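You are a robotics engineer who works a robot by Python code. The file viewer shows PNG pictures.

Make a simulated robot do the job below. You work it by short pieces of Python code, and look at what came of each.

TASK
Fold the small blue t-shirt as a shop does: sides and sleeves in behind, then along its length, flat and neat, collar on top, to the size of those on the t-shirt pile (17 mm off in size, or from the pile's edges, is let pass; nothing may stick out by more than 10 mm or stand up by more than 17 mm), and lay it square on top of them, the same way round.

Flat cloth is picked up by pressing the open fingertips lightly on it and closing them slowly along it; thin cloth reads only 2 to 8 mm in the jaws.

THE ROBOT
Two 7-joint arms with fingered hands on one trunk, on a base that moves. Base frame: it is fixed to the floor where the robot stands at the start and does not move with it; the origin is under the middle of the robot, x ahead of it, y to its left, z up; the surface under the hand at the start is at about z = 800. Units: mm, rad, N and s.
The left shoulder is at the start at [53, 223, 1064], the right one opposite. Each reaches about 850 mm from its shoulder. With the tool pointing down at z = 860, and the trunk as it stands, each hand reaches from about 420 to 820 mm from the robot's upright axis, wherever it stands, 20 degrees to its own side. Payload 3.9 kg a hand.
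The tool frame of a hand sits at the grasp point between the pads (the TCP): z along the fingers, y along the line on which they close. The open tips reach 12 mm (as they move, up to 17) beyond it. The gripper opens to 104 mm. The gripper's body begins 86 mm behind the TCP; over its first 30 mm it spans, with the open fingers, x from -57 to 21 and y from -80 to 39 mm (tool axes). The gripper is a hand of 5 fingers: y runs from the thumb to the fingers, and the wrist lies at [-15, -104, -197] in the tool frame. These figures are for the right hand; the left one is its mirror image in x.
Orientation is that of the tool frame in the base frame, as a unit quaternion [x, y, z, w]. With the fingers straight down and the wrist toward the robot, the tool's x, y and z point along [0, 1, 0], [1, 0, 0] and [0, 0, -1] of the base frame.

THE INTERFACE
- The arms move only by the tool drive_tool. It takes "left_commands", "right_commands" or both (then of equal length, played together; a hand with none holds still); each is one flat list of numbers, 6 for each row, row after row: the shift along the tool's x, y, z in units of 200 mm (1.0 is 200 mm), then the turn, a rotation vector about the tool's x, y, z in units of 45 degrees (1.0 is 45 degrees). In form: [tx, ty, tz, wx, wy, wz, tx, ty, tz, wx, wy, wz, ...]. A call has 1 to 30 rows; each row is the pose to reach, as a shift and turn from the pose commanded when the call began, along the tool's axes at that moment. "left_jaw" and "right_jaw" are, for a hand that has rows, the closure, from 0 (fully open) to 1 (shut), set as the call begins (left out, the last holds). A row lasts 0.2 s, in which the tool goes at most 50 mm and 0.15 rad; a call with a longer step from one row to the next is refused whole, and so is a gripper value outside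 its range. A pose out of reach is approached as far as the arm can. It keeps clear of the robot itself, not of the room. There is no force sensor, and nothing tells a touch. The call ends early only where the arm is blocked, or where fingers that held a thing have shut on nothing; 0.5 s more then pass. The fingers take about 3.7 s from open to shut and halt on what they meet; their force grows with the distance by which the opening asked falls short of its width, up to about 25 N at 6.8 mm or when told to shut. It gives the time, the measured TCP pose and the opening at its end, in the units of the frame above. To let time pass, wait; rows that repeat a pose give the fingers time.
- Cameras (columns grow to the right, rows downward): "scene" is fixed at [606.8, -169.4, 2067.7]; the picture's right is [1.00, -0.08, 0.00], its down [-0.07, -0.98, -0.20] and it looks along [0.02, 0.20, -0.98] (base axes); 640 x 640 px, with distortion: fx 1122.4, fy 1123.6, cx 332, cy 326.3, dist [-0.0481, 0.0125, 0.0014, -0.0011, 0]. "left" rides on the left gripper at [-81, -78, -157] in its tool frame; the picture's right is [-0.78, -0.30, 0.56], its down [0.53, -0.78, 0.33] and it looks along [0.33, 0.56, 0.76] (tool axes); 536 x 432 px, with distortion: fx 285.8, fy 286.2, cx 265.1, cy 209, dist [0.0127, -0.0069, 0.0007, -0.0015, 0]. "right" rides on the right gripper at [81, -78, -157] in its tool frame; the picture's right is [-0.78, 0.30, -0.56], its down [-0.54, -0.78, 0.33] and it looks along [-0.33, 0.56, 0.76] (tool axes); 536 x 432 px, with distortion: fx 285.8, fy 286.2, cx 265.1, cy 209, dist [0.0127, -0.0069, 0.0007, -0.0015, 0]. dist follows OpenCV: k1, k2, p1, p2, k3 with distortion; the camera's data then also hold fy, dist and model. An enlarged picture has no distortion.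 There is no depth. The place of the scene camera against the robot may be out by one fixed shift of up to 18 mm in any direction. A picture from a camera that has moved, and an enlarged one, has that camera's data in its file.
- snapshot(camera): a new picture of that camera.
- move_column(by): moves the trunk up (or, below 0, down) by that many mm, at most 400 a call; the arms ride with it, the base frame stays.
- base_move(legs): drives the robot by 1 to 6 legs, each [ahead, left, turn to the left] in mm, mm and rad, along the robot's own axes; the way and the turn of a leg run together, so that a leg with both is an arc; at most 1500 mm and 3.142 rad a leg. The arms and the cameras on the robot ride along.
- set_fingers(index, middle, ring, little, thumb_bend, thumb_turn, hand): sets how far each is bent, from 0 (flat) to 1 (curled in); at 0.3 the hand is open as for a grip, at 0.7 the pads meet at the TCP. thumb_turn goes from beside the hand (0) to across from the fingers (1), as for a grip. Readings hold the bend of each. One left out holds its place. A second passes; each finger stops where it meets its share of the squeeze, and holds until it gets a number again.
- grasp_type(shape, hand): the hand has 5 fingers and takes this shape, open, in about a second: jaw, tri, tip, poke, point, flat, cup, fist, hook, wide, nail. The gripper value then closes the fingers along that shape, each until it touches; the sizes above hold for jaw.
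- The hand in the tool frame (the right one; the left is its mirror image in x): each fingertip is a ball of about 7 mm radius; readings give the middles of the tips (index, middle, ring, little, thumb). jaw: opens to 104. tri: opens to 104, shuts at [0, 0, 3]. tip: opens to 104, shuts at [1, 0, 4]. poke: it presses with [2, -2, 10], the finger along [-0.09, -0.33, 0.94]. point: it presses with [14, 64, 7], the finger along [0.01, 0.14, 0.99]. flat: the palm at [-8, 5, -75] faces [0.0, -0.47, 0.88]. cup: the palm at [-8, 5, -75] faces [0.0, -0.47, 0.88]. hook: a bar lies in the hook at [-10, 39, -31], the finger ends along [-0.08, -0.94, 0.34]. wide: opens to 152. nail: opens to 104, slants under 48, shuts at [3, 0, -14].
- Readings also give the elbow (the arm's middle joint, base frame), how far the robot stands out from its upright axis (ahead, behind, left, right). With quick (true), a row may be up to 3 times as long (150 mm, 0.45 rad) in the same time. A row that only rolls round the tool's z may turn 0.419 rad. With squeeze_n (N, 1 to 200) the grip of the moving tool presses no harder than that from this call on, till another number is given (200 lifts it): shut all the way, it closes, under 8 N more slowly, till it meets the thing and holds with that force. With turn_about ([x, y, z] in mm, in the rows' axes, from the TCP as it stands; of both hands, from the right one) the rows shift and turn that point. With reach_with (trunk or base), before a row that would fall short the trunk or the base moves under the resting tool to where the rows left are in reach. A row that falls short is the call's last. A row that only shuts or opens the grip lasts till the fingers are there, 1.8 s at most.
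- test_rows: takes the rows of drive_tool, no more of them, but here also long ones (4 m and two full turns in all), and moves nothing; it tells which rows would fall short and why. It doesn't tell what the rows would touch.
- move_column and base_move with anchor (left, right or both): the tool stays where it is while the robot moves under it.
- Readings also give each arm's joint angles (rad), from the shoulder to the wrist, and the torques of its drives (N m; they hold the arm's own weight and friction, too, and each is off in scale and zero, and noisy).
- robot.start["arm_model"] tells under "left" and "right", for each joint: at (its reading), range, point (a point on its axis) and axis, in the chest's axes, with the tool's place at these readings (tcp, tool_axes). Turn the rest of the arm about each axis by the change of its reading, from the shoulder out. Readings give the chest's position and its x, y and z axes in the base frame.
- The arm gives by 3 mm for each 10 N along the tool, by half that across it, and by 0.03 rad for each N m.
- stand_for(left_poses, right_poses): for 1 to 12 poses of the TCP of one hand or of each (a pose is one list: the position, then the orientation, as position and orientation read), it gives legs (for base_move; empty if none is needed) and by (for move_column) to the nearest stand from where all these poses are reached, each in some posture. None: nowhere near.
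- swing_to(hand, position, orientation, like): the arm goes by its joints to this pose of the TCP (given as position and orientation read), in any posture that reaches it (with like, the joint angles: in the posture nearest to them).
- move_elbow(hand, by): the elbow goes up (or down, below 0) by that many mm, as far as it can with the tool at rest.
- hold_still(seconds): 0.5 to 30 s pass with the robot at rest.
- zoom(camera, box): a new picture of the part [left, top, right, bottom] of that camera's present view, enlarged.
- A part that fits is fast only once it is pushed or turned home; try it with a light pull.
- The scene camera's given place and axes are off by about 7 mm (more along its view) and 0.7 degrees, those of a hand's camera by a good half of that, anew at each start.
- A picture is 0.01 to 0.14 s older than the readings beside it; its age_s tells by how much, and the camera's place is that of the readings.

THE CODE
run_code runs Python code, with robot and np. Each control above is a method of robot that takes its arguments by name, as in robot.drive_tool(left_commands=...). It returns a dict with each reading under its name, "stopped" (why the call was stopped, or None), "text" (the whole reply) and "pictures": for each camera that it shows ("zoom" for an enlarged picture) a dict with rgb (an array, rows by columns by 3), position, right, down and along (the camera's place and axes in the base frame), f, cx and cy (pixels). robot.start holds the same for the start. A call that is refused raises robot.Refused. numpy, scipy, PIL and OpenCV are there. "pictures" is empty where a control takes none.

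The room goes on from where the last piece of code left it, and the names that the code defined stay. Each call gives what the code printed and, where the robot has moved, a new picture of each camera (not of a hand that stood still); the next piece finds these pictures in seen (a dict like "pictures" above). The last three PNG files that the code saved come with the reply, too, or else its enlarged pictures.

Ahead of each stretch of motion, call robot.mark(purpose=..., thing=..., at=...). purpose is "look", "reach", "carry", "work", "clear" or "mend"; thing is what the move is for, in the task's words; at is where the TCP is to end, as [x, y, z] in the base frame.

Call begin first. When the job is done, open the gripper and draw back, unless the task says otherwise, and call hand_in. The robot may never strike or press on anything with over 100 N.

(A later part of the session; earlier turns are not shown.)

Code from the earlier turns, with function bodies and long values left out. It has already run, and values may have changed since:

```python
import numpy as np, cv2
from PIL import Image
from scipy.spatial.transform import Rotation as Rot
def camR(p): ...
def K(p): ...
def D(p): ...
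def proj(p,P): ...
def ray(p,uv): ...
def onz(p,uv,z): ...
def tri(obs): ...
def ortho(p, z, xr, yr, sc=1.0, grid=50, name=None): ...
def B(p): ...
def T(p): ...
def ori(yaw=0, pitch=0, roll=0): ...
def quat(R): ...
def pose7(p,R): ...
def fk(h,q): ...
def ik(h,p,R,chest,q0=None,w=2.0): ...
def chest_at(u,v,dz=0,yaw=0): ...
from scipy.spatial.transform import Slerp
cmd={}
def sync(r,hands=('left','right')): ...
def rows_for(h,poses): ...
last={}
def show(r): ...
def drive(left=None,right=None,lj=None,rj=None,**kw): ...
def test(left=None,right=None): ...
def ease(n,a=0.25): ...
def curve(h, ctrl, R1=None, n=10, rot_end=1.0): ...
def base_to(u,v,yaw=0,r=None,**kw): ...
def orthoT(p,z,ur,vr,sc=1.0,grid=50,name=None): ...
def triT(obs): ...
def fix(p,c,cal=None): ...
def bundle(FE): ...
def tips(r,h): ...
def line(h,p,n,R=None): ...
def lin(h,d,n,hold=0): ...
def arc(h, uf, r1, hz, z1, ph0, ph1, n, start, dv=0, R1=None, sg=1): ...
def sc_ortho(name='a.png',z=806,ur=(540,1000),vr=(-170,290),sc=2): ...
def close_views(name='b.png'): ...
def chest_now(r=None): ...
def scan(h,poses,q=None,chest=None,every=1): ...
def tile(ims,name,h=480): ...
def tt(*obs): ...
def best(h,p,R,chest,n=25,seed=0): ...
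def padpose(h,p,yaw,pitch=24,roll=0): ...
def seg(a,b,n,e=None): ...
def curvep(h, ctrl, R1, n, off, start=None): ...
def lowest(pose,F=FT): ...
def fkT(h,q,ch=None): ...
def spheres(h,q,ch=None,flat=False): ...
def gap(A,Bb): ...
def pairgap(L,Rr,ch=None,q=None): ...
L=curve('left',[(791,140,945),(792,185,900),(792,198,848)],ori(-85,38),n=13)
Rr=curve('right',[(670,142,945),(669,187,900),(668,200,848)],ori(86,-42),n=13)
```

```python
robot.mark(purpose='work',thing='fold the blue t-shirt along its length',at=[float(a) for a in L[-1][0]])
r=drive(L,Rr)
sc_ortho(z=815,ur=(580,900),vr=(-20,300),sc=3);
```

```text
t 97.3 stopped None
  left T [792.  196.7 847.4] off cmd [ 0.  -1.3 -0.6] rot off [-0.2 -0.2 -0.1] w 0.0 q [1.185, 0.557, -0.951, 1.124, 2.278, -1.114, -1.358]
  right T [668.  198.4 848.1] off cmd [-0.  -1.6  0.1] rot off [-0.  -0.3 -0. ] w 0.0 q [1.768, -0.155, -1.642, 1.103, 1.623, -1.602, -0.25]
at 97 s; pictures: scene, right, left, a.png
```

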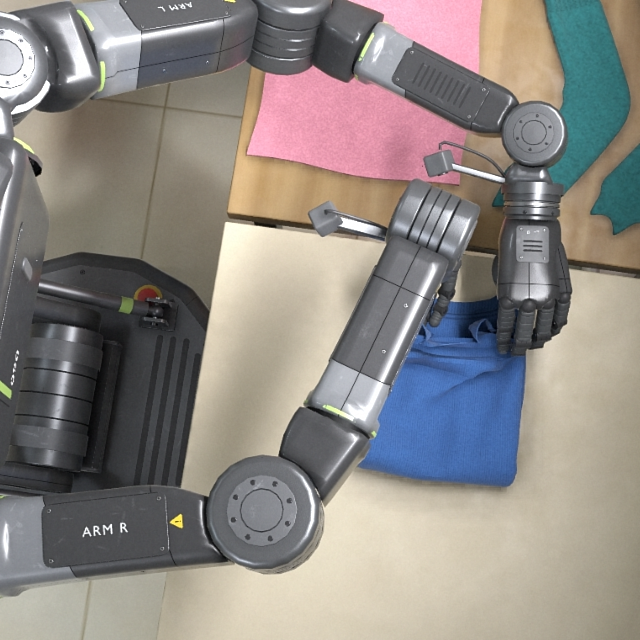

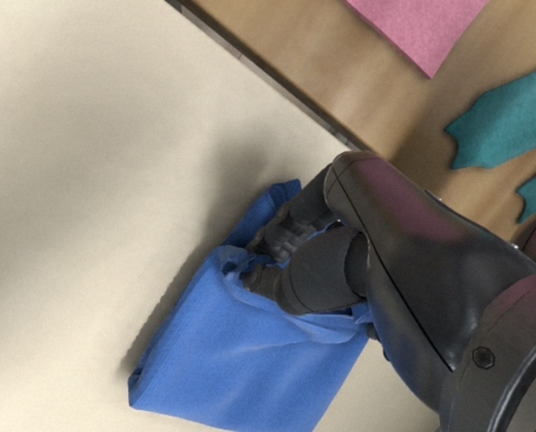

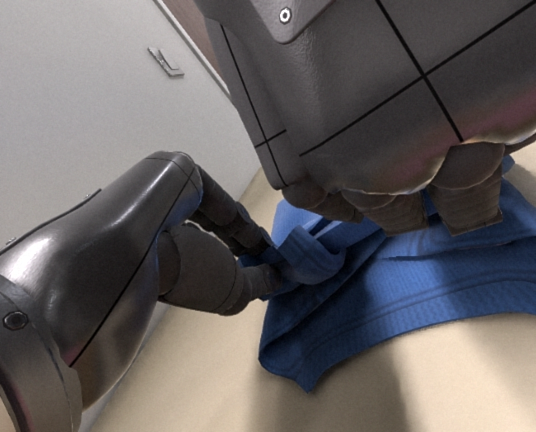

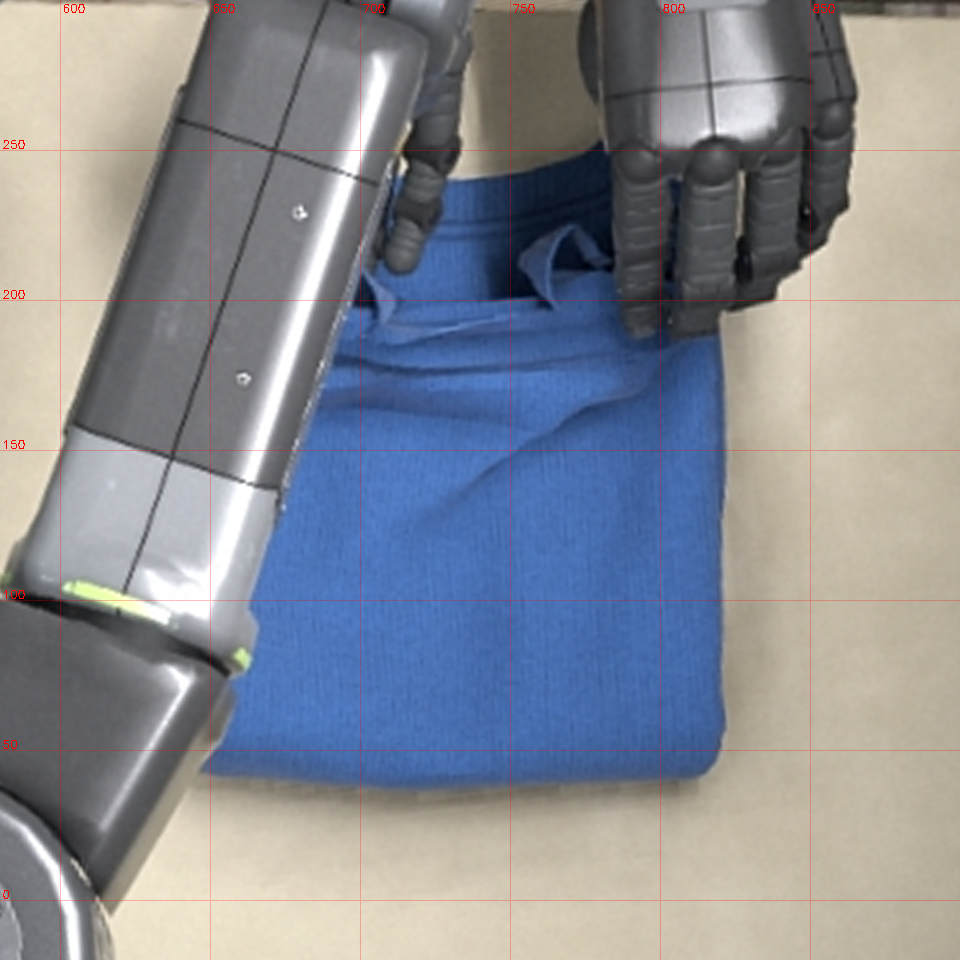

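```python
L=line('left',(793,212,843),6,ori(-85,24));Rr=line('right',(667,214,843),6,ori(86,-26))
robot.mark(purpose='clear',thing='hem of the blue t-shirt',at=[float(a) for a in L[-1][0]])
r=drive(L,Rr,lj=0.7,rj=0.7)
sc_ortho(z=815,ur=(580,900),vr=(-20,300),sc=3);close_views();
```

```text
t 99.2 stopped None
  left T [793.6 210.9 842.5] off cmd [ 0.6 -1.1 -0.5] rot off [-0.1 -0.2 -0.2] w 32.6 q [1.311, 0.576, -1.072, 1.161, 2.103, -1.136, -1.182]
  right T [666.9 213.  843.8] off cmd [-0.1 -1.   0.8] rot off [ 0.  -0.1  0.1] w 31.1 q [1.709, 0.005, -1.546, 1.304, 1.588, -1.401, -0.206]
at 99 s; pictures: scene, right, left, a.png, b.png
```

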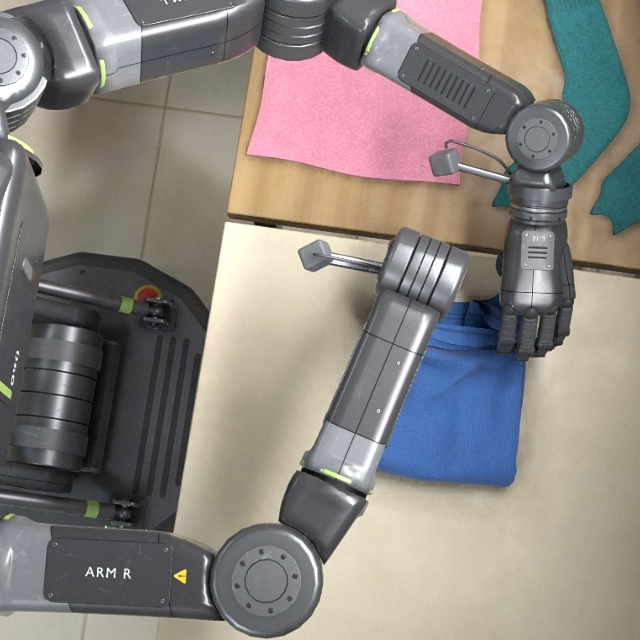

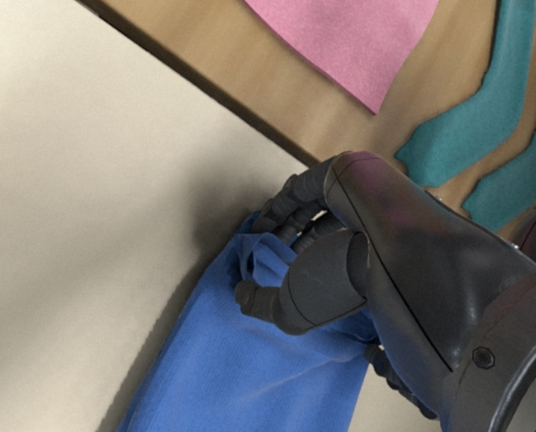

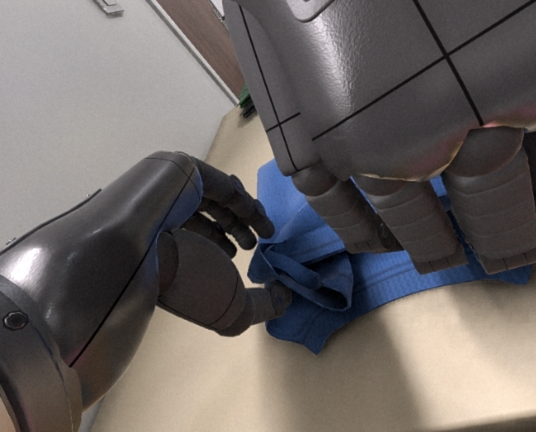

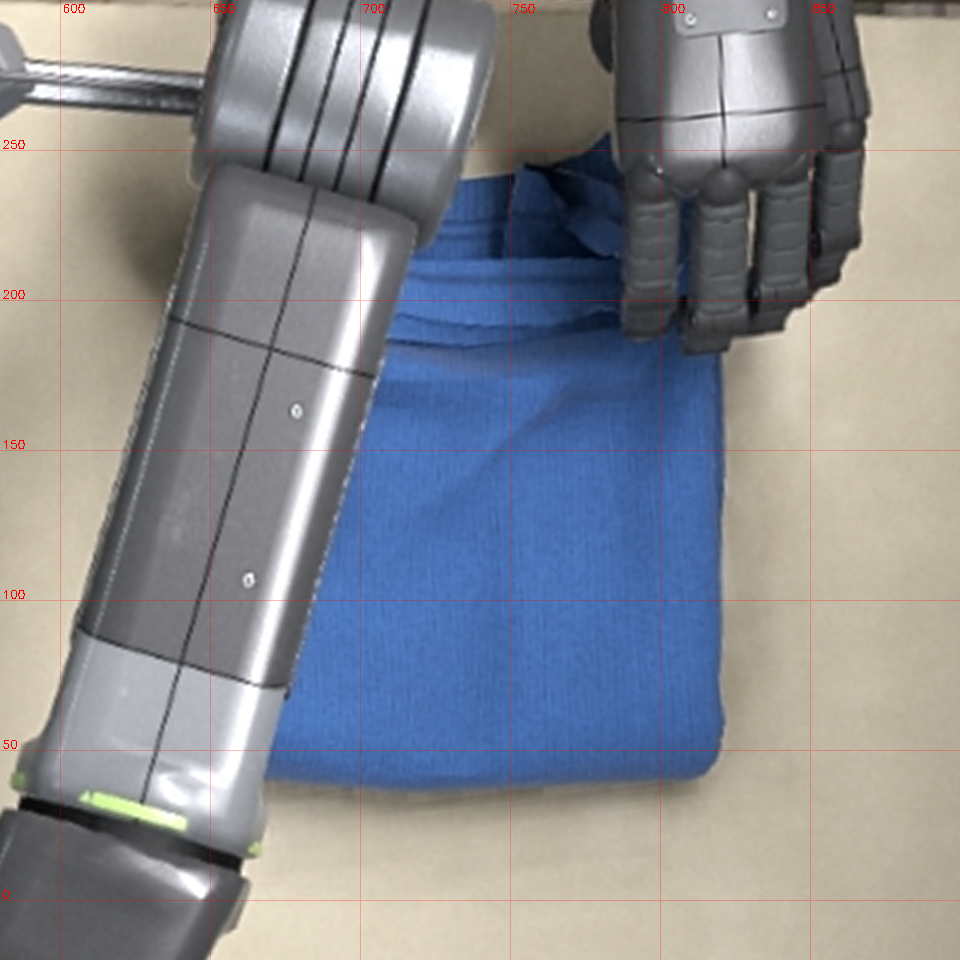

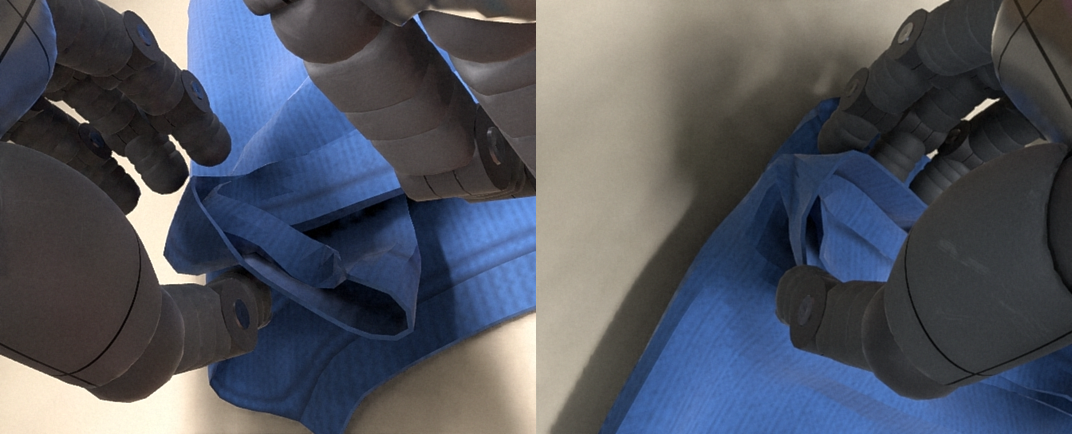

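```python
L=curve('left',[(792,222,838),(790,240,838),(790,272,838)],ori(-85,0),n=8,rot_end=0.5)
Rr=curve('right',[(666,224,838),(666,242,838),(666,272,838)],ori(86,0),n=8,rot_end=0.5)
c0=dict(cmd);cmd['left']=L[-1];cmd['right']=Rr[-1]
L+=curve('left',[(790,280,900),(775,255,950)],ori(-85,0),n=9)
Rr+=curve('right',[(660,278,905),(590,200,945),(545,80,940)],ori(60,0),n=9)
cmd.update(c0)
pairgap(L,Rr);test(L,Rr)
robot.mark(purpose='clear',thing='hem of the blue t-shirt',at=[float(a) for a in L[-1][0]])
r=drive(L,Rr)
sc_ortho(z=815,ur=(580,900),vr=(-20,300),sc=3);
```

```text
gap [ 31  33  34  36  36  36  37  37  32  33  54  84 117 143 163 180 188] err 0.0 margins 0.58 0.15 [ 1.69  0.59 -1.23  1.24  1.91 -1.43 -0.82] [ 1.73  0.77 -1.28  2.36  1.44 -1.22  0.59]
every row is in reach
left fingertips at the last pose, as now bent (base frame): [[801.0, 73.0, 946.0], [818.0, 71.0, 946.0], [835.0, 69.0, 950.0], [850.0, 66.0, 962.0], [813.0, 119.0, 947.0]]
right fingertips at the last pose, as now bent (base frame): [[560.0, -9.0, 936.0], [572.0, -21.0, 937.0], [585.0, -31.0, 940.0], [598.0, -40.0, 952.0], [534.0, -48.0, 937.0]]
t 103.6 stopped None
  left T [775.5 253.  949.7] off cmd [ 0.5 -2.  -0.3] rot off [0.1 0.1 0.1] w 32.6 q [1.695, 0.593, -1.244, 1.241, 1.923, -1.419, -0.826]
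  right T [545.   78.4 940.5] off cmd [-0.  -1.6  0.5] rot off [ 0.1 -0.1 -0. ] w 31.0 q [1.752, 0.773, -1.3, 2.365, 1.443, -1.215, 0.599]
at 104 s; pictures: scene, right, left, a.png
```

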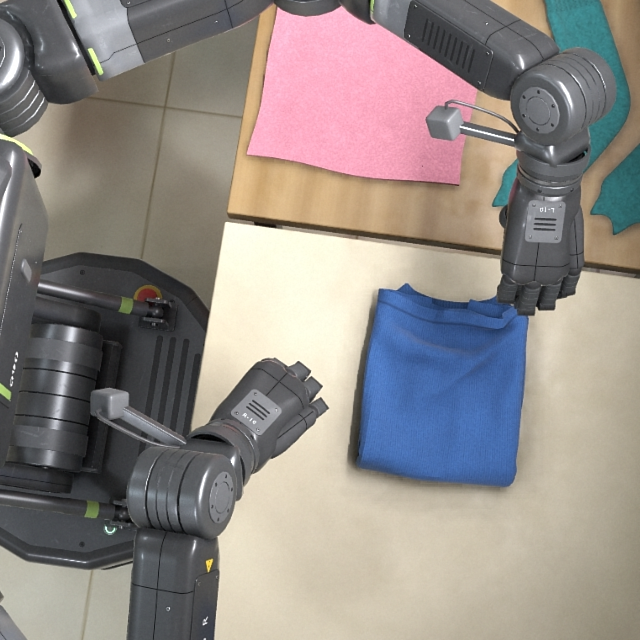

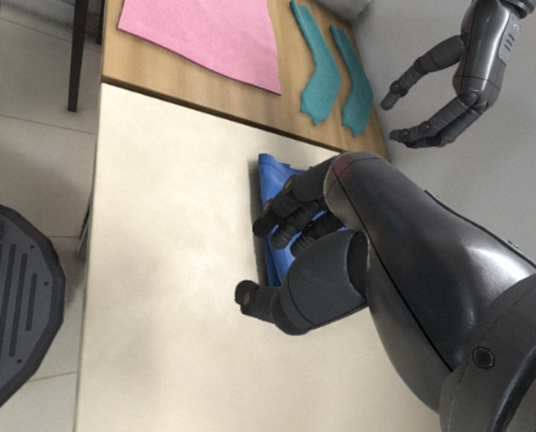

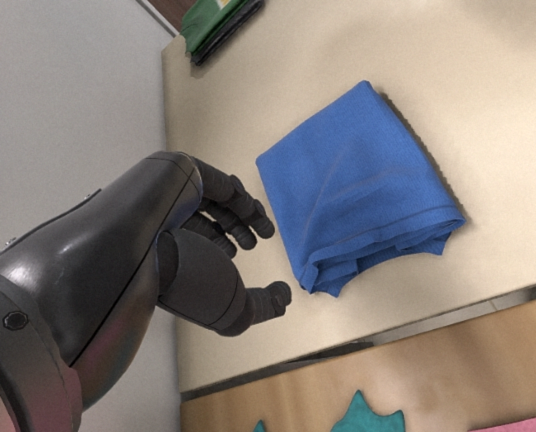

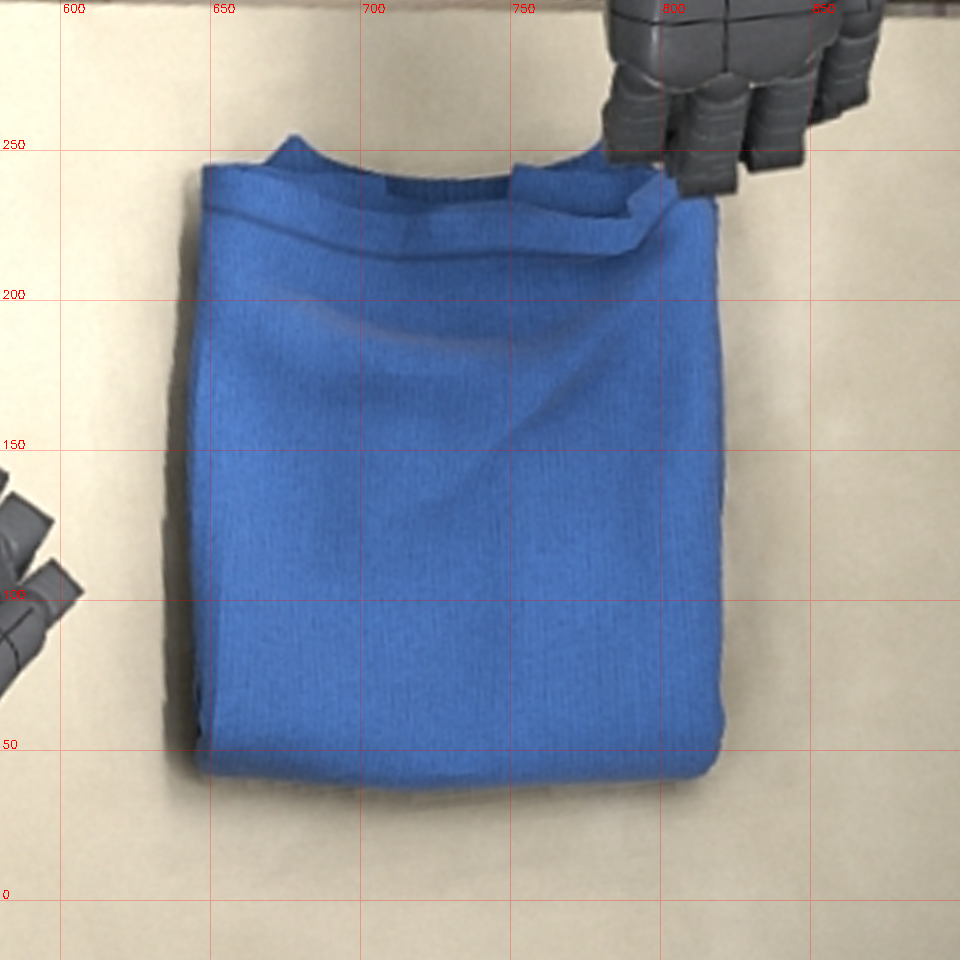

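```python
P8=dict(seen)
zl=robot.zoom(camera='left',box=[245,70,485,310])['pictures']['zoom']
zl2=robot.zoom(camera='left',box=[290,190,480,310])['pictures']['zoom']
zs=robot.zoom(camera='scene',box=[335,270,555,490])['pictures']['zoom']
zr=robot.zoom(camera='right',box=[225,140,335,300])['pictures']['zoom']
Image.fromarray(cv2.resize(zl2['rgb'],None,fx=1.7,fy=1.7,interpolation=cv2.INTER_CUBIC)).save('a.png');Image.fromarray(zs['rgb']).save('b.png');tile([zl,zr],'c.png',434)
```

```text
at 104 s; pictures: a.png, b.png, c.png
```

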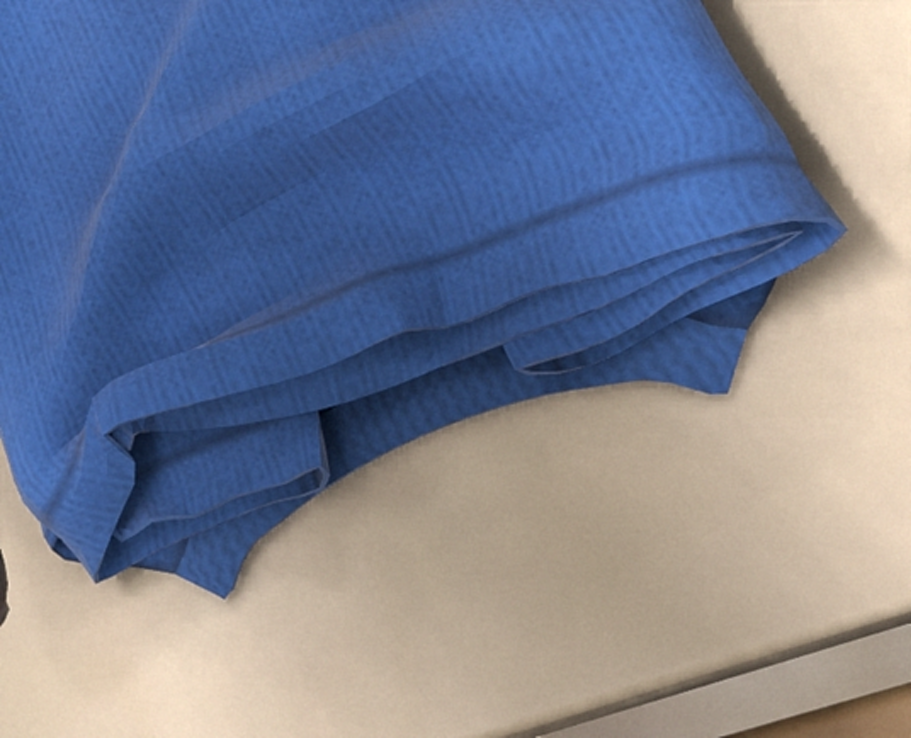

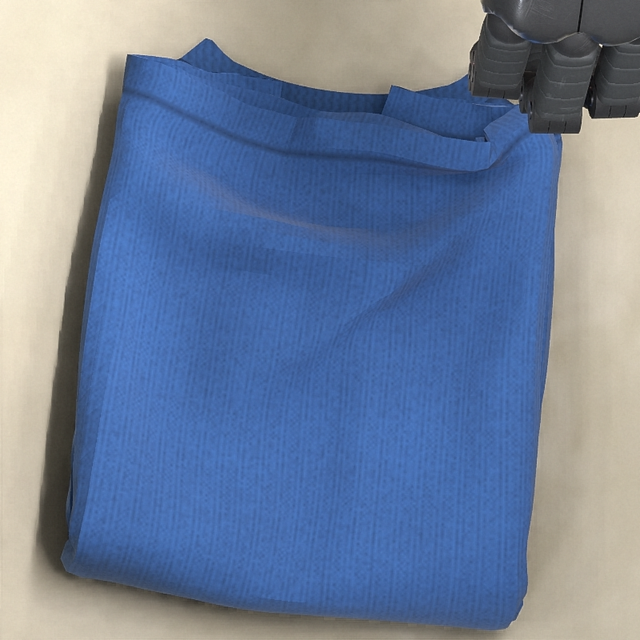

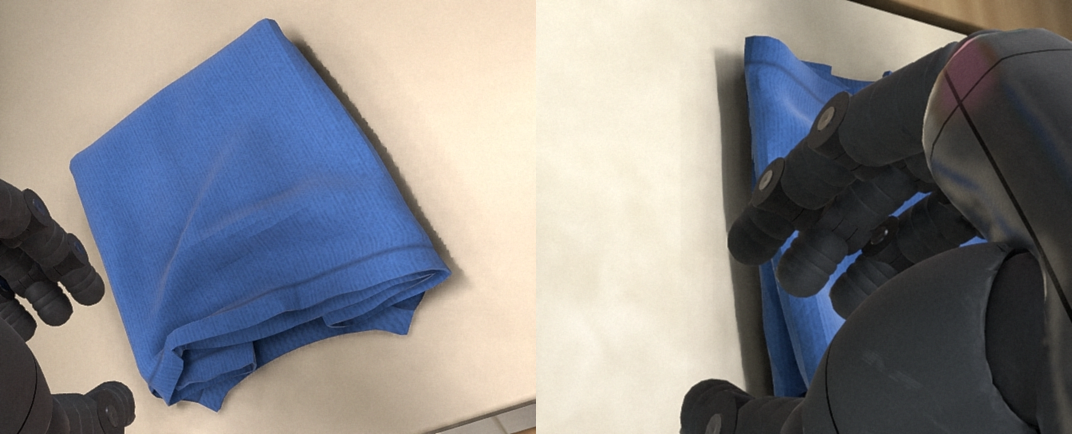

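```python
k=1/1.7
print('near hem corner',tt(('left',zl2,(846*k,231*k)),('scene',zs,(127,55)),('right',zr,(210,37)))[0])
print('far kink',tt(('left',zl2,(105*k,432*k)),('scene',zs,(488,143)))[0])
print('far flap corner',tt(('left',zl2,(325*k,482*k)),('scene',zs,(391,85)))[0])
print('collar tip',tt(('left',zl2,(728*k,394*k)),('scene',zs,(207,38)),('right',zr,(295,66))))
def sweep(pa,pb,ur,vr,zs_,sc=2,win=13,s1=0.8,s2=3.5,shift=(0,0)):
    def prep(p,z,sh=(0,0)):
        g=orthoT(p,z,(ur[0]+sh[0],ur[1]+sh[0]),(vr[0]+sh[1],vr[1]+sh[1]),sc,grid=0).astype(np.float32).sum(2);g=np.log(g+20)
        return cv2.GaussianBlur(g,(0,0),s1)-cv2.GaussianBlur(g,(0,0),s2)
    bl=lambda x:cv2.GaussianBlur(x,(0,0),win);S=[]
    for z_ in zs_:
        a=prep(pa,z_);b=prep(pb,z_,shift);S.append(bl(a*b)/np.sqrt(bl(a*a)*bl(b*b)+1e-12))
    S=np.array(S);return np.array(zs_)[S.argmax(0)],S.max(0)
for sh in ((0,0),(1,0),(-1,0),(2,0),(-2,0),(3,0),(-3,0)):
    H,C=sweep(fix(zs,'scene'),fix(zl,'left'),(650,820),(40,240),np.arange(805,850,1.0),shift=sh);print(sh,round(float(C.mean()),3))
```

```text
near hem corner [648.  243.6 818. ]
far kink [789.6 223.5 831.5]
far flap corner [753.1 246.3 811.9]
collar tip (array([685. , 249.9, 821.2]), [[np.float64(-38.5), np.float64(-28.3)], [np.float64(17.4), np.float64(11.4)], [np.float64(-24.4), np.float64(-27.9)]])
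(0, 0) 0.306
(1, 0) 0.293
(-1, 0) 0.298
(2, 0) 0.444
(-2, 0) 0.269
(3, 0) 0.265
(-3, 0) 0.32
at 104 s; pictures: none, as the robot has not moved
```

```python
def hmap(H,C,ur,vr,name,sc=2,lo=805,hi=845,thr=0.3,step=20):
    im=cv2.applyColorMap(np.clip((H-lo)/(hi-lo)*255,0,255).astype(np.uint8),cv2.COLORMAP_TURBO)[...,::-1].copy();im[C<thr]=60
    im=cv2.resize(im,None,fx=2,fy=2,interpolation=cv2.INTER_NEAREST)
    for u in range(int(ur[0])+10,int(ur[1]),step):
        for v in range(int(vr[0])+10,int(vr[1]),step):
            i,j=int((vr[1]-v)*sc),int((u-ur[0])*sc)
            if C[i,j]>thr: cv2.putText(im,'%d'%(H[i,j]-800),(2*j-10,2*i+5),0,0.55,(0,0,0),2)
    Image.fromarray(im).save(name)
H,C=sweep(fix(zs,'scene'),fix(zl,'left'),(640,830),(30,250),np.arange(805,850,0.5),shift=(2,0),win=10)
hmap(H,C,(640,830),(30,250),'a.png')
```

```text
at 104 s; pictures: a.png
```

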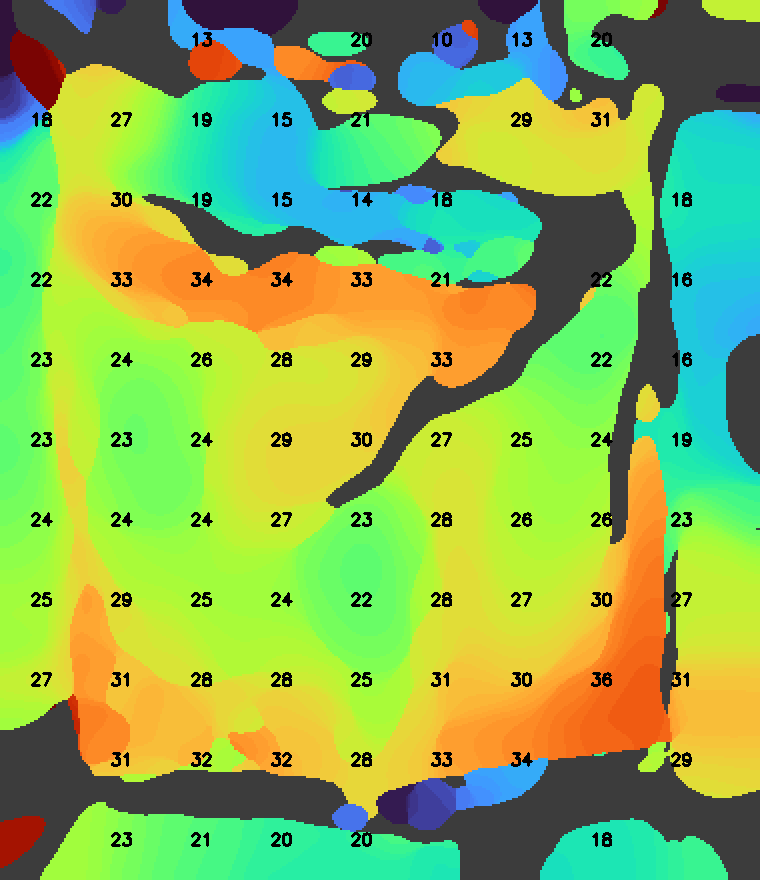

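```python
qL=np.array(last['r']['left_joint angles']);qR=np.array(last['r']['right_joint angles'])
qn=np.array([1.7,0.7,-1.4,1.8,1.1,-1.4,1.0])
def chk(tag,ch,items):
    print(tag)
    for h,p,R,q0 in items:
        q,e,m,pts=ik(h,B(p),R,ch,q0);print('   ',h,p,'err %.1f m %.2f'%(e,m),np.round(q,2),'el',np.round(T(pts[3])),'wr',np.round(T(pts[6])))
for ub in (-25,-80):
  for pi in (60,75):
    chk(f'sandwich base {ub} pitch {pi}',chest_at(ub,120),[('left',(442,185,812),ori(0,pi,-30),np.array([0.6,0.8,-1.4,2.1,0,-1,1.3])),('right',(442,55,812),ori(0,pi,30),np.array([0.6,0.8,-1.4,2.1,0,-1,1.3]))])
for bu,bv,yw in ((230,-295,0),(230,-295,-10),(165,-410,0),(250,-275,-8)):
    chk(f'lay base {bu},{bv},{yw}',chest_at(bu,bv,0,yw),[('left',(863,-345,868),ori(4.5,-35,-30),qn),('right',(873,-475,868),ori(4.5,-35,30),qn),('left',(890,-325,885),ori(4.5,-25,-30),qn),('right',(900,-490,885),ori(4.5,-25,30),qn),('left',(705,-358,1050),ori(4.5,0,-30),qn),('right',(715,-488,1050),ori(4.5,0,30),qn)])
print(robot.stand_for(left_poses=[pose7(B((863,-345,868)),ori(4.5,-35,-30)),pose7(B((705,-358,1050)),ori(4.5,0,-30))],right_poses=[pose7(B((873,-475,868)),ori(4.5,-35,30)),pose7(B((715,-488,1050)),ori(4.5,0,30))])['text'])
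```

```text
sandwich base -25 pitch 60
    left (442, 185, 812) err 0.0 m 0.40 [ 0.46  0.79 -1.1   2.11 -1.27 -0.74  2.11] el [108. 564. 836.] wr [298. 275. 813.]
    right (442, 55, 812) err 0.0 m 0.40 [ 0.53  0.81 -1.18  2.11 -1.26 -0.8   2.13] el [ 121. -329.  845.] wr [298. -35. 813.]
sandwich base -25 pitch 75
    left (442, 185, 812) err 0.0 m 0.58 [ 0.44  0.74 -1.12  1.94 -1.78 -0.84  2.41] el [106. 550. 823.] wr [303. 275. 775.]
    right (442, 55, 812) err 0.0 m 0.58 [ 0.43  0.73 -1.11  1.94 -1.78 -0.84  2.41] el [ 104. -309.  821.] wr [303. -35. 775.]
sandwich base -80 pitch 60
    left (442, 185, 812) err 0.0 m 0.55 [ 0.53  0.72 -1.02  1.96 -1.23 -0.63  2.14] el [ 77. 545. 829.] wr [298. 275. 813.]
    right (442, 55, 812) err 0.0 m 0.55 [ 0.53  0.71 -1.02  1.96 -1.23 -0.62  2.13] el [  77. -305.  828.] wr [298. -35. 813.]
sandwich base -80 pitch 75
    left (442, 185, 812) err 0.0 m 0.49 [ 0.52  0.67 -1.07  1.79 -1.79 -0.76  2.51] el [ 77. 532. 818.] wr [303. 275. 775.]
    right (442, 55, 812) err 0.0 m 0.50 [ 0.54  0.67 -1.1   1.79 -1.77 -0.78  2.51] el [  81. -294.  821.] wr [303. -35. 775.]
lay base 230,-295,0
    left (863, -345, 868) err 0.0 m 0.45 [ 1.58  0.05 -1.18  0.72  1.44 -1.37  1.  ] el [ 607.  -74. 1027.] wr [ 869. -255. 1012.]
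    right (873, -475, 868) err 0.0 m 0.46 [ 1.59  0.38 -1.11  0.61  1.56 -1.55  0.44] el [ 591. -622. 1031.] wr [ 893. -563. 1012.]
    left (890, -325, 885) err 0.0 m 0.53 [ 1.6   0.13 -1.21  0.83  1.38 -1.27  1.  ] el [ 607.  -49. 1032.] wr [ 871. -237. 1029.]
    right (900, -490, 885) err 0.0 m 0.58 [ 1.6   0.43 -1.09  0.67  1.55 -1.43  0.38] el [ 585. -638. 1035.] wr [ 895. -580. 1029.]
    left (705, -358, 1050) err 0.0 m 0.48 [ 1.82  0.36 -1.18  1.94  1.11 -1.53  1.78] el [ 591.   27. 1102.] wr [ 627. -274. 1175.]
    right (715, -488, 1050) err 0.0 m 0.54 [ 1.75  1.13 -1.09  1.98  1.61 -1.23  0.99] el [ 436. -807. 1077.] wr [ 651. -583. 1175.]
lay base 230,-295,-10
    left (863, -345, 868) err 0.0 m 0.64 [ 1.53  0.38 -1.19  1.06  1.45 -1.37  1.18] el [ 639.  -34. 1013.] wr [ 869. -255. 1012.]
    right (873, -475, 868) err 16.3 m 0.09 [ 1.7  -0.02 -1.26  0.13  1.68 -1.5   0.2 ] el [ 568. -555. 1063.] wr [ 875. -562. 1012.]
    left (890, -325, 885) err 0.0 m 0.73 [ 1.57  0.45 -1.22  1.13  1.38 -1.27  1.16] el [ 637.  -13. 1024.] wr [ 871. -237. 1029.]
    right (900, -490, 885) err 12.6 m 0.09 [ 1.71  0.   -1.08  0.13  1.53 -1.4   0.11] el [ 567. -564. 1071.] wr [ 881. -579. 1029.]
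    left (705, -358, 1050) err 0.0 m 0.41 [ 1.83  0.57 -1.16  2.08  1.13 -1.6   1.86] el [ 626.   25. 1102.] wr [ 627. -274. 1175.]
    right (715, -488, 1050) err 0.0 m 0.68 [ 1.72  0.85 -1.07  1.83  1.57 -1.25  0.93] el [ 427. -794. 1072.] wr [ 651. -583. 1175.]
lay base 165,-410,0
    left (863, -345, 868) err 13.5 m 0.09 [ 1.69 -0.02 -1.04  0.13  1.42 -1.39  0.5 ] el [ 543. -210. 1063.] wr [ 854. -253. 1012.]
    right (873, -475, 868) err 35.6 m 0.09 [ 1.69 -0.02 -1.11  0.13  1.51 -1.41  0.36] el [ 543. -610. 1063.] wr [ 853. -566. 1012.]
    left (890, -325, 885) err 7.5 m 0.09 [ 1.71  0.01 -1.12  0.13  1.49 -1.27  0.42] el [ 544. -202. 1071.] wr [ 863. -236. 1028.]
    right (900, -490, 885) err 29.7 m 0.09 [ 1.72  0.01 -1.25  0.13  1.66 -1.28  0.27] el [ 544. -618. 1070.] wr [ 862. -582. 1028.]
    left (705, -358, 1050) err 0.0 m 0.65 [ 1.78  0.66 -1.16  1.85  1.24 -1.36  1.44] el [ 4.850e+02 -1.000e+00  1.088e+03] wr [ 627. -274. 1175.]
    right (715, -488, 1050) err 0.0 m 0.74 [ 1.75  0.72 -1.13  1.77  1.39 -1.27  1.15] el [ 473. -837. 1081.] wr [ 651. -583. 1175.]
lay base 250,-275,-8
    left (863, -345, 868) err 0.0 m 0.63 [ 1.52  0.32 -1.18  1.1   1.41 -1.38  1.24] el [ 652.  -21. 1008.] wr [ 869. -255. 1012.]
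    right (873, -475, 868) err 0.0 m 0.35 [ 1.63  0.16 -1.09  0.38  1.52 -1.57  0.3 ] el [ 587. -582. 1044.] wr [ 893. -563. 1012.]
    left (890, -325, 885) err 0.0 m 0.73 [ 1.56  0.39 -1.23  1.17  1.35 -1.28  1.23] el [6.510e+02 1.000e+00 1.022e+03] wr [ 871. -237. 1029.]
    right (900, -490, 885) err 0.0 m 0.43 [ 1.64  0.22 -1.08  0.47  1.53 -1.45  0.25] el [ 582. -602. 1046.] wr [ 895. -580. 1029.]
    left (705, -358, 1050) err 0.0 m 0.37 [ 1.83  0.46 -1.17  2.07  1.12 -1.63  1.92] el [ 646.   24. 1106.] wr [ 627. -274. 1175.]
    right (715, -488, 1050) err 0.0 m 0.59 [ 1.72  0.99 -1.07  1.92  1.63 -1.24  0.92] el [ 425. -792. 1073.] wr [ 651. -583. 1175.]
legs: [[225.0, -300.0, 0.0]]
by: 100.0
at 104 s; pictures: scene
```

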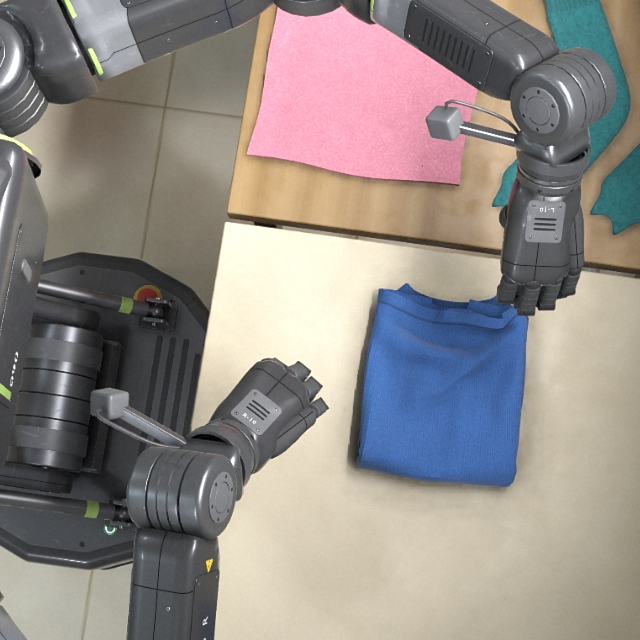

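```python
robot.mark(purpose='reach',thing='folded blue t-shirt',at=[float(a) for a in B((732,160,760))])
r=robot.grasp_type(shape='flat',hand='left');show(r)
FT=np.array([[-12.4,96.7,-24.4],[10.2,106.2,-19.8],[32.9,97.2,-23.8],[55.2,76.7,-36.5],[-39.7,57.0,-47.0]]);MID=FT[1]
L=curvep('left',[(745,85,945),(735,72,890),(735,72,860),(735,72,820)],ori(-85,24),13,MID)
L=[(p,R) for p,R in L]
# finish the turn before touching down
Lr=curvep('left',[(745,85,945),(735,72,890),(735,72,860),(735,72,820)],ori(-85,24),13,MID)
sl=Slerp([0,1],Rot.from_matrix([cmd['left'][1],ori(-85,24)]))
L=[]
for (p,R),e in zip(Lr,ease(13)):
    Rn=sl(min(1,e/0.7)).as_matrix();L.append((p+R@MID-Rn@MID,Rn))
Rr=curve('right',[(560,-30,945),(610,-130,915)],ori(0,25,25),n=13)
print(lowest(L[-1],FT));pairgap(L,Rr);test(L,Rr)
r=drive(L,Rr,rj=0.45)
print(r['left_fingertips'],r['left_joint torques'])
```

```text
t 104.5 stopped None
  left T [775.4 252.9 949.8] off cmd [ 0.4 -2.1 -0.2] rot off [0.1 0.1 0.1] w 96.0 q [1.695, 0.593, -1.244, 1.241, 1.923, -1.419, -0.826]
  right T [544.9  78.3 940.5] off cmd [-0.1 -1.7  0.5] rot off [ 0.1 -0.1 -0. ] w 31.0 q [1.752, 0.773, -1.3, 2.365, 1.443, -1.215, 0.599]
[[712.  81. 813.]
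 [735.  72. 813.]
 [757.  84. 813.]
 [777. 110. 816.]
 [680. 123. 818.]]
gap [186 182 178 174 173 179 189 200 216 235 253 265 271] err 19.7 margins 0.61 0.03 [ 1.11  0.63 -1.16  1.46  2.   -0.86 -1.12] [ 2.63  1.87 -2.54  2.48  0.85 -0.64  1.01]
right hand would fall short: row 5, 6, 7, 8, 9, 10, 11, 12, 13 (row 5: joint 4 at its end (1 is at the shoulder); short by 10.0 mm and 0.052 rad; another posture of the arm reaches the last pose; with reach_with the robot looks for a place from which the rows are in reach)
left fingertips at the last pose, as now bent (base frame): [[715.0, -61.0, 814.0], [735.0, -75.0, 816.0], [758.0, -68.0, 814.0], [782.0, -45.0, 817.0], [685.0, -11.0, 821.0]]
right fingertips at the last pose, as now bent (base frame): [[594.0, -247.0, 924.0], [593.0, -263.0, 918.0], [592.0, -278.0, 914.0], [588.0, -298.0, 919.0], [553.0, -244.0, 903.0]]
t 106.7 stopped None
  left T [738.3 198.6 892.7] off cmd [ 21.2  38.8 134. ] rot off [11.7 -0.   0.1] w 96.0 q [1.482, 0.677, -1.206, 1.496, 1.955, -1.122, -0.801]
  right T [559.4   9.3 940. ] off cmd [-50.6 139.3  25. ] rot off [ 24.1  -6.3 -36.1] w 56.2 q [1.649, 1.161, -1.258, 2.512, 1.312, -1.028, 0.721]
[[-12.3, 96.5, -25.1], [11.2, 102.8, -15.0], [33.0, 98.1, -24.5], [55.2, 75.8, -36.7], [-40.0, 56.3, -47.0]] [17.67, 1.15, 6.21, 1.82, 1.04, 0.78, 0.05]
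at 107 s; pictures: scene, right, left
```

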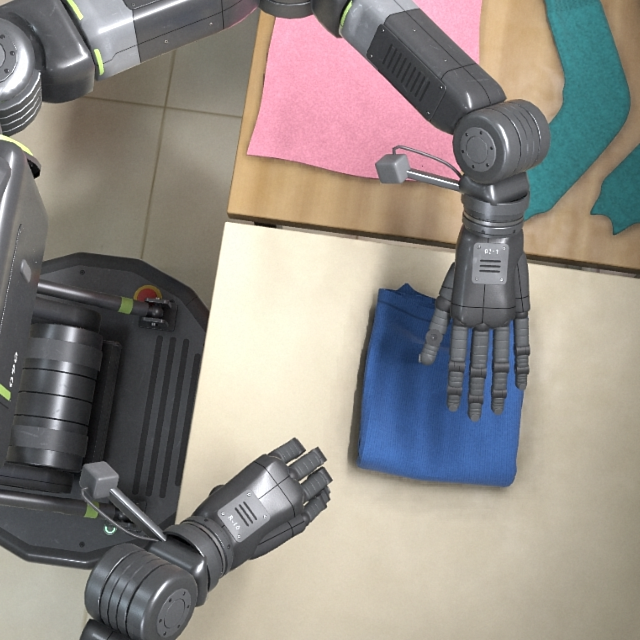

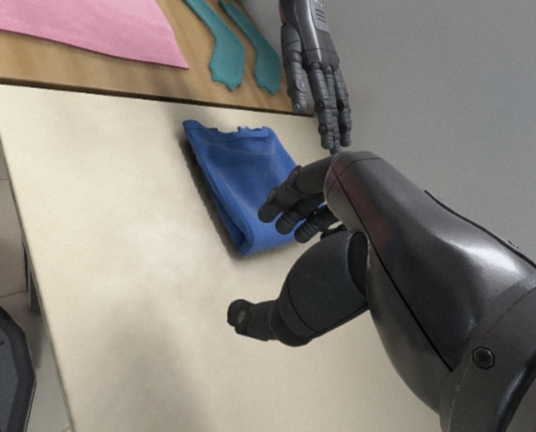

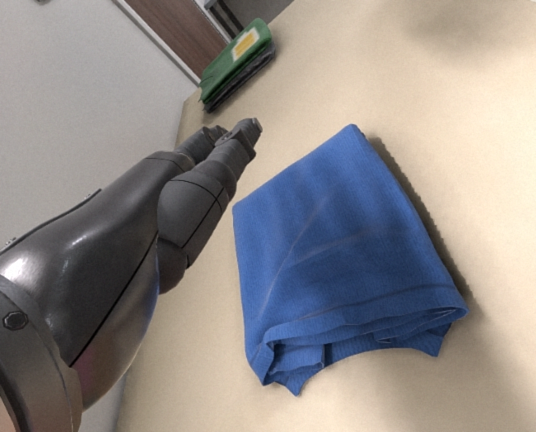

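```python
sync(r)
def go(L=None,Rr=None,**kw):
    a={}
    if L is not None: a['left_commands']=rows_for('left',L)
    if Rr is not None: a['right_commands']=rows_for('right',Rr)
    t=robot.test_rows(**a)['text']
    if 'every row is in reach' not in t: print(t);raise RuntimeError('not in reach')
    r=drive(L,Rr,**kw)
    for h in cmd:
        if np.linalg.norm(np.array(r[h+'_position'])-cmd[h][0])>8: print('RESYNC',h,r['text'][:300]);sync(r,(h,))
    return r
L=curvep('left',[(735,72,900),(735,72,848)],ori(-85,24),8,MID)
Rr=curve('right',[(630,-50,940),(690,-130,930)],ori(0,15,20),n=8)
pairgap(L,Rr)
r=go(L,Rr)
print(r['left_fingertips'],r['left_joint torques']);print(np.round(T(tips(r,'left'))))
```

```text
gap [167 168 172 179 195 216 238 249] err 2.3 margins 0.86 0.03 [ 1.16  0.66 -1.16  1.5   2.   -0.87 -1.06] [ 1.87  1.4  -1.69  2.23  1.02 -0.76  1.16]
t 109.4 stopped None
  left T [717.4 159.3 786.7] off cmd [ 0.3 -0.4 -0. ] rot off [-0.1 -0.1  0.2] w 96.0 q [1.159, 0.656, -1.155, 1.506, 2.002, -0.873, -1.061]
  right T [ 690.3 -129.1  929.7] off cmd [ 0.3  0.9 -0.3] rot off [ 0.2  0.1 -0.1] w 56.2 q [1.457, 1.393, -1.239, 2.236, 1.03, -0.834, 1.101]
[[-12.3, 96.5, -25.1], [11.2, 102.8, -15.0], [33.0, 98.1, -24.5], [55.2, 75.8, -36.7], [-40.0, 56.3, -47.0]] [17.4, 1.78, 5.59, 3.12, 1.04, 0.57, 0.14]
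[[712.  81. 849.]
 [736.  73. 842.]
 [757.  83. 849.]
 [777. 110. 851.]
 [680. 124. 853.]]
at 109 s; pictures: scene, right, left
```

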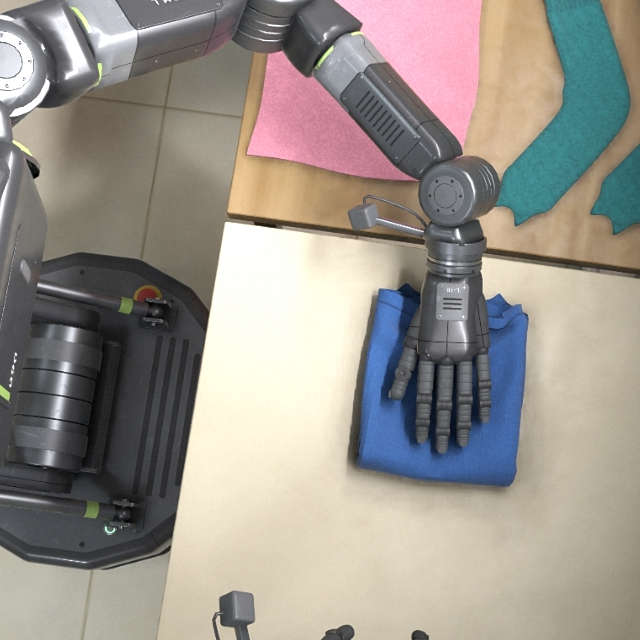

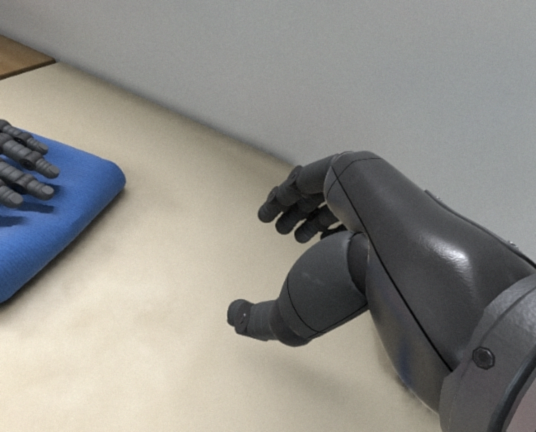

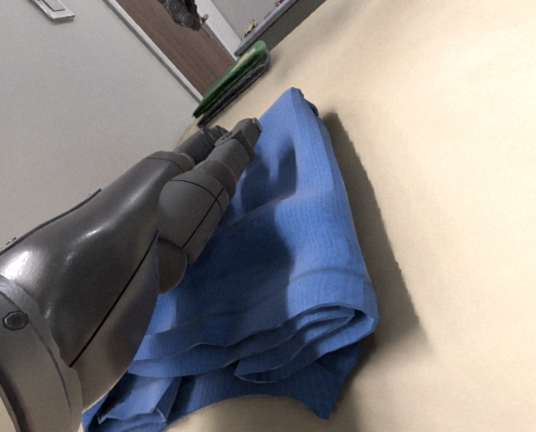

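```python
p0,R_=cmd['left'];L=seg((p0,R_),(p0+[0,0,-31],R_),5)
robot.mark(purpose='reach',thing='folded blue t-shirt',at=[float(a) for a in L[-1][0]])
r=go(L)
print(r['left_fingertips'],r['left_joint torques']);print(np.round(T(tips(r,'left'))))
zs=robot.zoom(camera='scene',box=[335,270,555,490])['pictures']['zoom']
```

```text
t 110.9 stopped None
  left T [717.3 159.6 756.5] off cmd [ 0.2 -0.1  0.8] rot off [-0.3  0.   0.2] w 96.0 q [1.098, 0.634, -1.143, 1.457, 2.004, -0.864, -1.138]
  right T [ 690.4 -129.4  929.6] off cmd [ 0.4  0.6 -0.4] rot off [ 0.2  0.1 -0.1] w 56.2 q [1.457, 1.393, -1.239, 2.234, 1.028, -0.834, 1.101]
[[-12.3, 96.5, -25.1], [10.8, 103.9, -16.3], [33.0, 98.1, -24.5], [55.2, 75.8, -36.7], [-39.9, 57.2, -47.4]] [15.83, 2.19, 5.1, 3.1, 0.56, 0.34, 0.1]
[[711.  81. 819.]
 [735.  73. 814.]
 [757.  83. 819.]
 [777. 110. 821.]
 [680. 124. 823.]]
at 111 s; pictures: scene, left, 173_zoom.png
```

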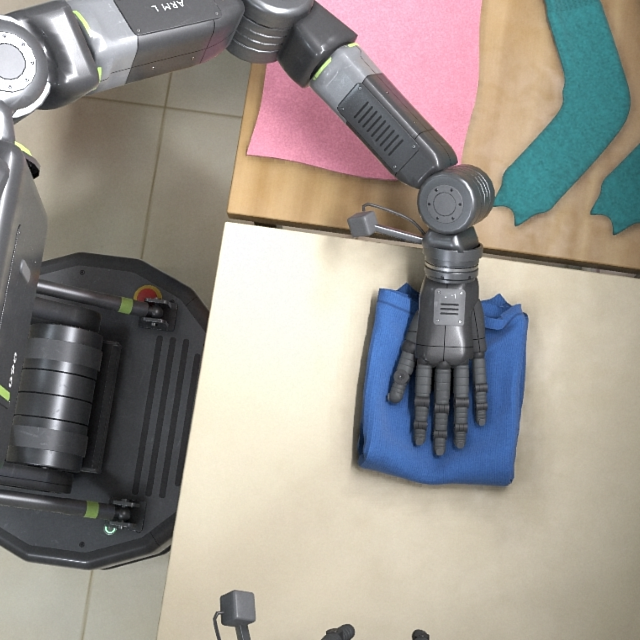

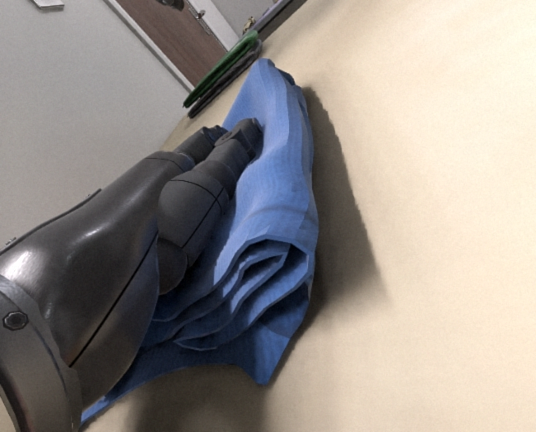

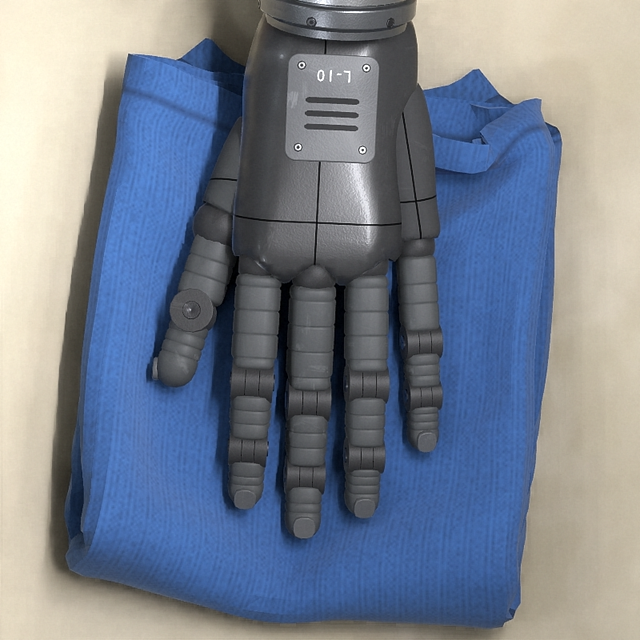

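```python
pS,RS=cmd['left'];pS=pS+[0,0,-2.5];Cc=B((732,140,0))
def turned(a,d):
    Rz=Rot.from_euler('z',a,degrees=True).as_matrix();return (Cc+Rz@(pS-Cc)+B(d),Rz@RS)
dT=np.array([0,-20,0.])
full=[turned(90*e,dT*e) for e in np.linspace(0,1,19)]
scan('left',full,every=6)
L=[(pS,RS)]+[turned(30*e,dT*e/3) for e in ease(7)]
robot.mark(purpose='work',thing='turn the folded blue t-shirt, collar end toward the table edge',at=[float(a) for a in full[-1][0]])
r=go(L)
print(r['left_joint torques'])
```

```text
left [710. 146. 753.] err 0.0 margin 0.72 [ 1.02  0.72 -1.2   1.79  1.18 -0.5  -0.15] elbow [452. 547. 904.] wrist [659. 264. 864.]
   left [707. 127. 753.] err 0.0 margin 0.52 [ 0.64  0.44 -0.88  1.99  0.15 -0.98  0.59] elbow [403. 471. 804.] wrist [604. 204. 864.]
   left [711. 108. 753.] err 0.0 margin 0.49 [ 0.55  0.09 -0.9   1.89 -0.46 -1.4   0.89] elbow [389. 359. 769.] wrist [583. 123. 864.]
   left [712. 105. 753.] err 0.0 margin 0.44 [ 0.55  0.03 -0.91  1.84 -0.54 -1.46  0.94] elbow [389. 340. 769.] wrist [584. 109. 864.]
t 113.2 stopped None
  left T [709.3 142.6 754.6] off cmd [ 0.1 -0.4  1.4] rot off [-0.4 -0.   0.5] w 96.0 q [1.044, 0.731, -1.262, 1.848, 0.901, -0.478, 0.173]
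  right T [ 690.4 -129.3  929.7] off cmd [ 0.4  0.7 -0.3] rot off [ 0.2  0.1 -0.1] w 56.2 q [1.457, 1.391, -1.239, 2.232, 1.028, -0.834, 1.101]
[13.26, 2.39, 5.15, 3.14, -0.22, 0.64, 0.17]
at 113 s; pictures: scene, left
```

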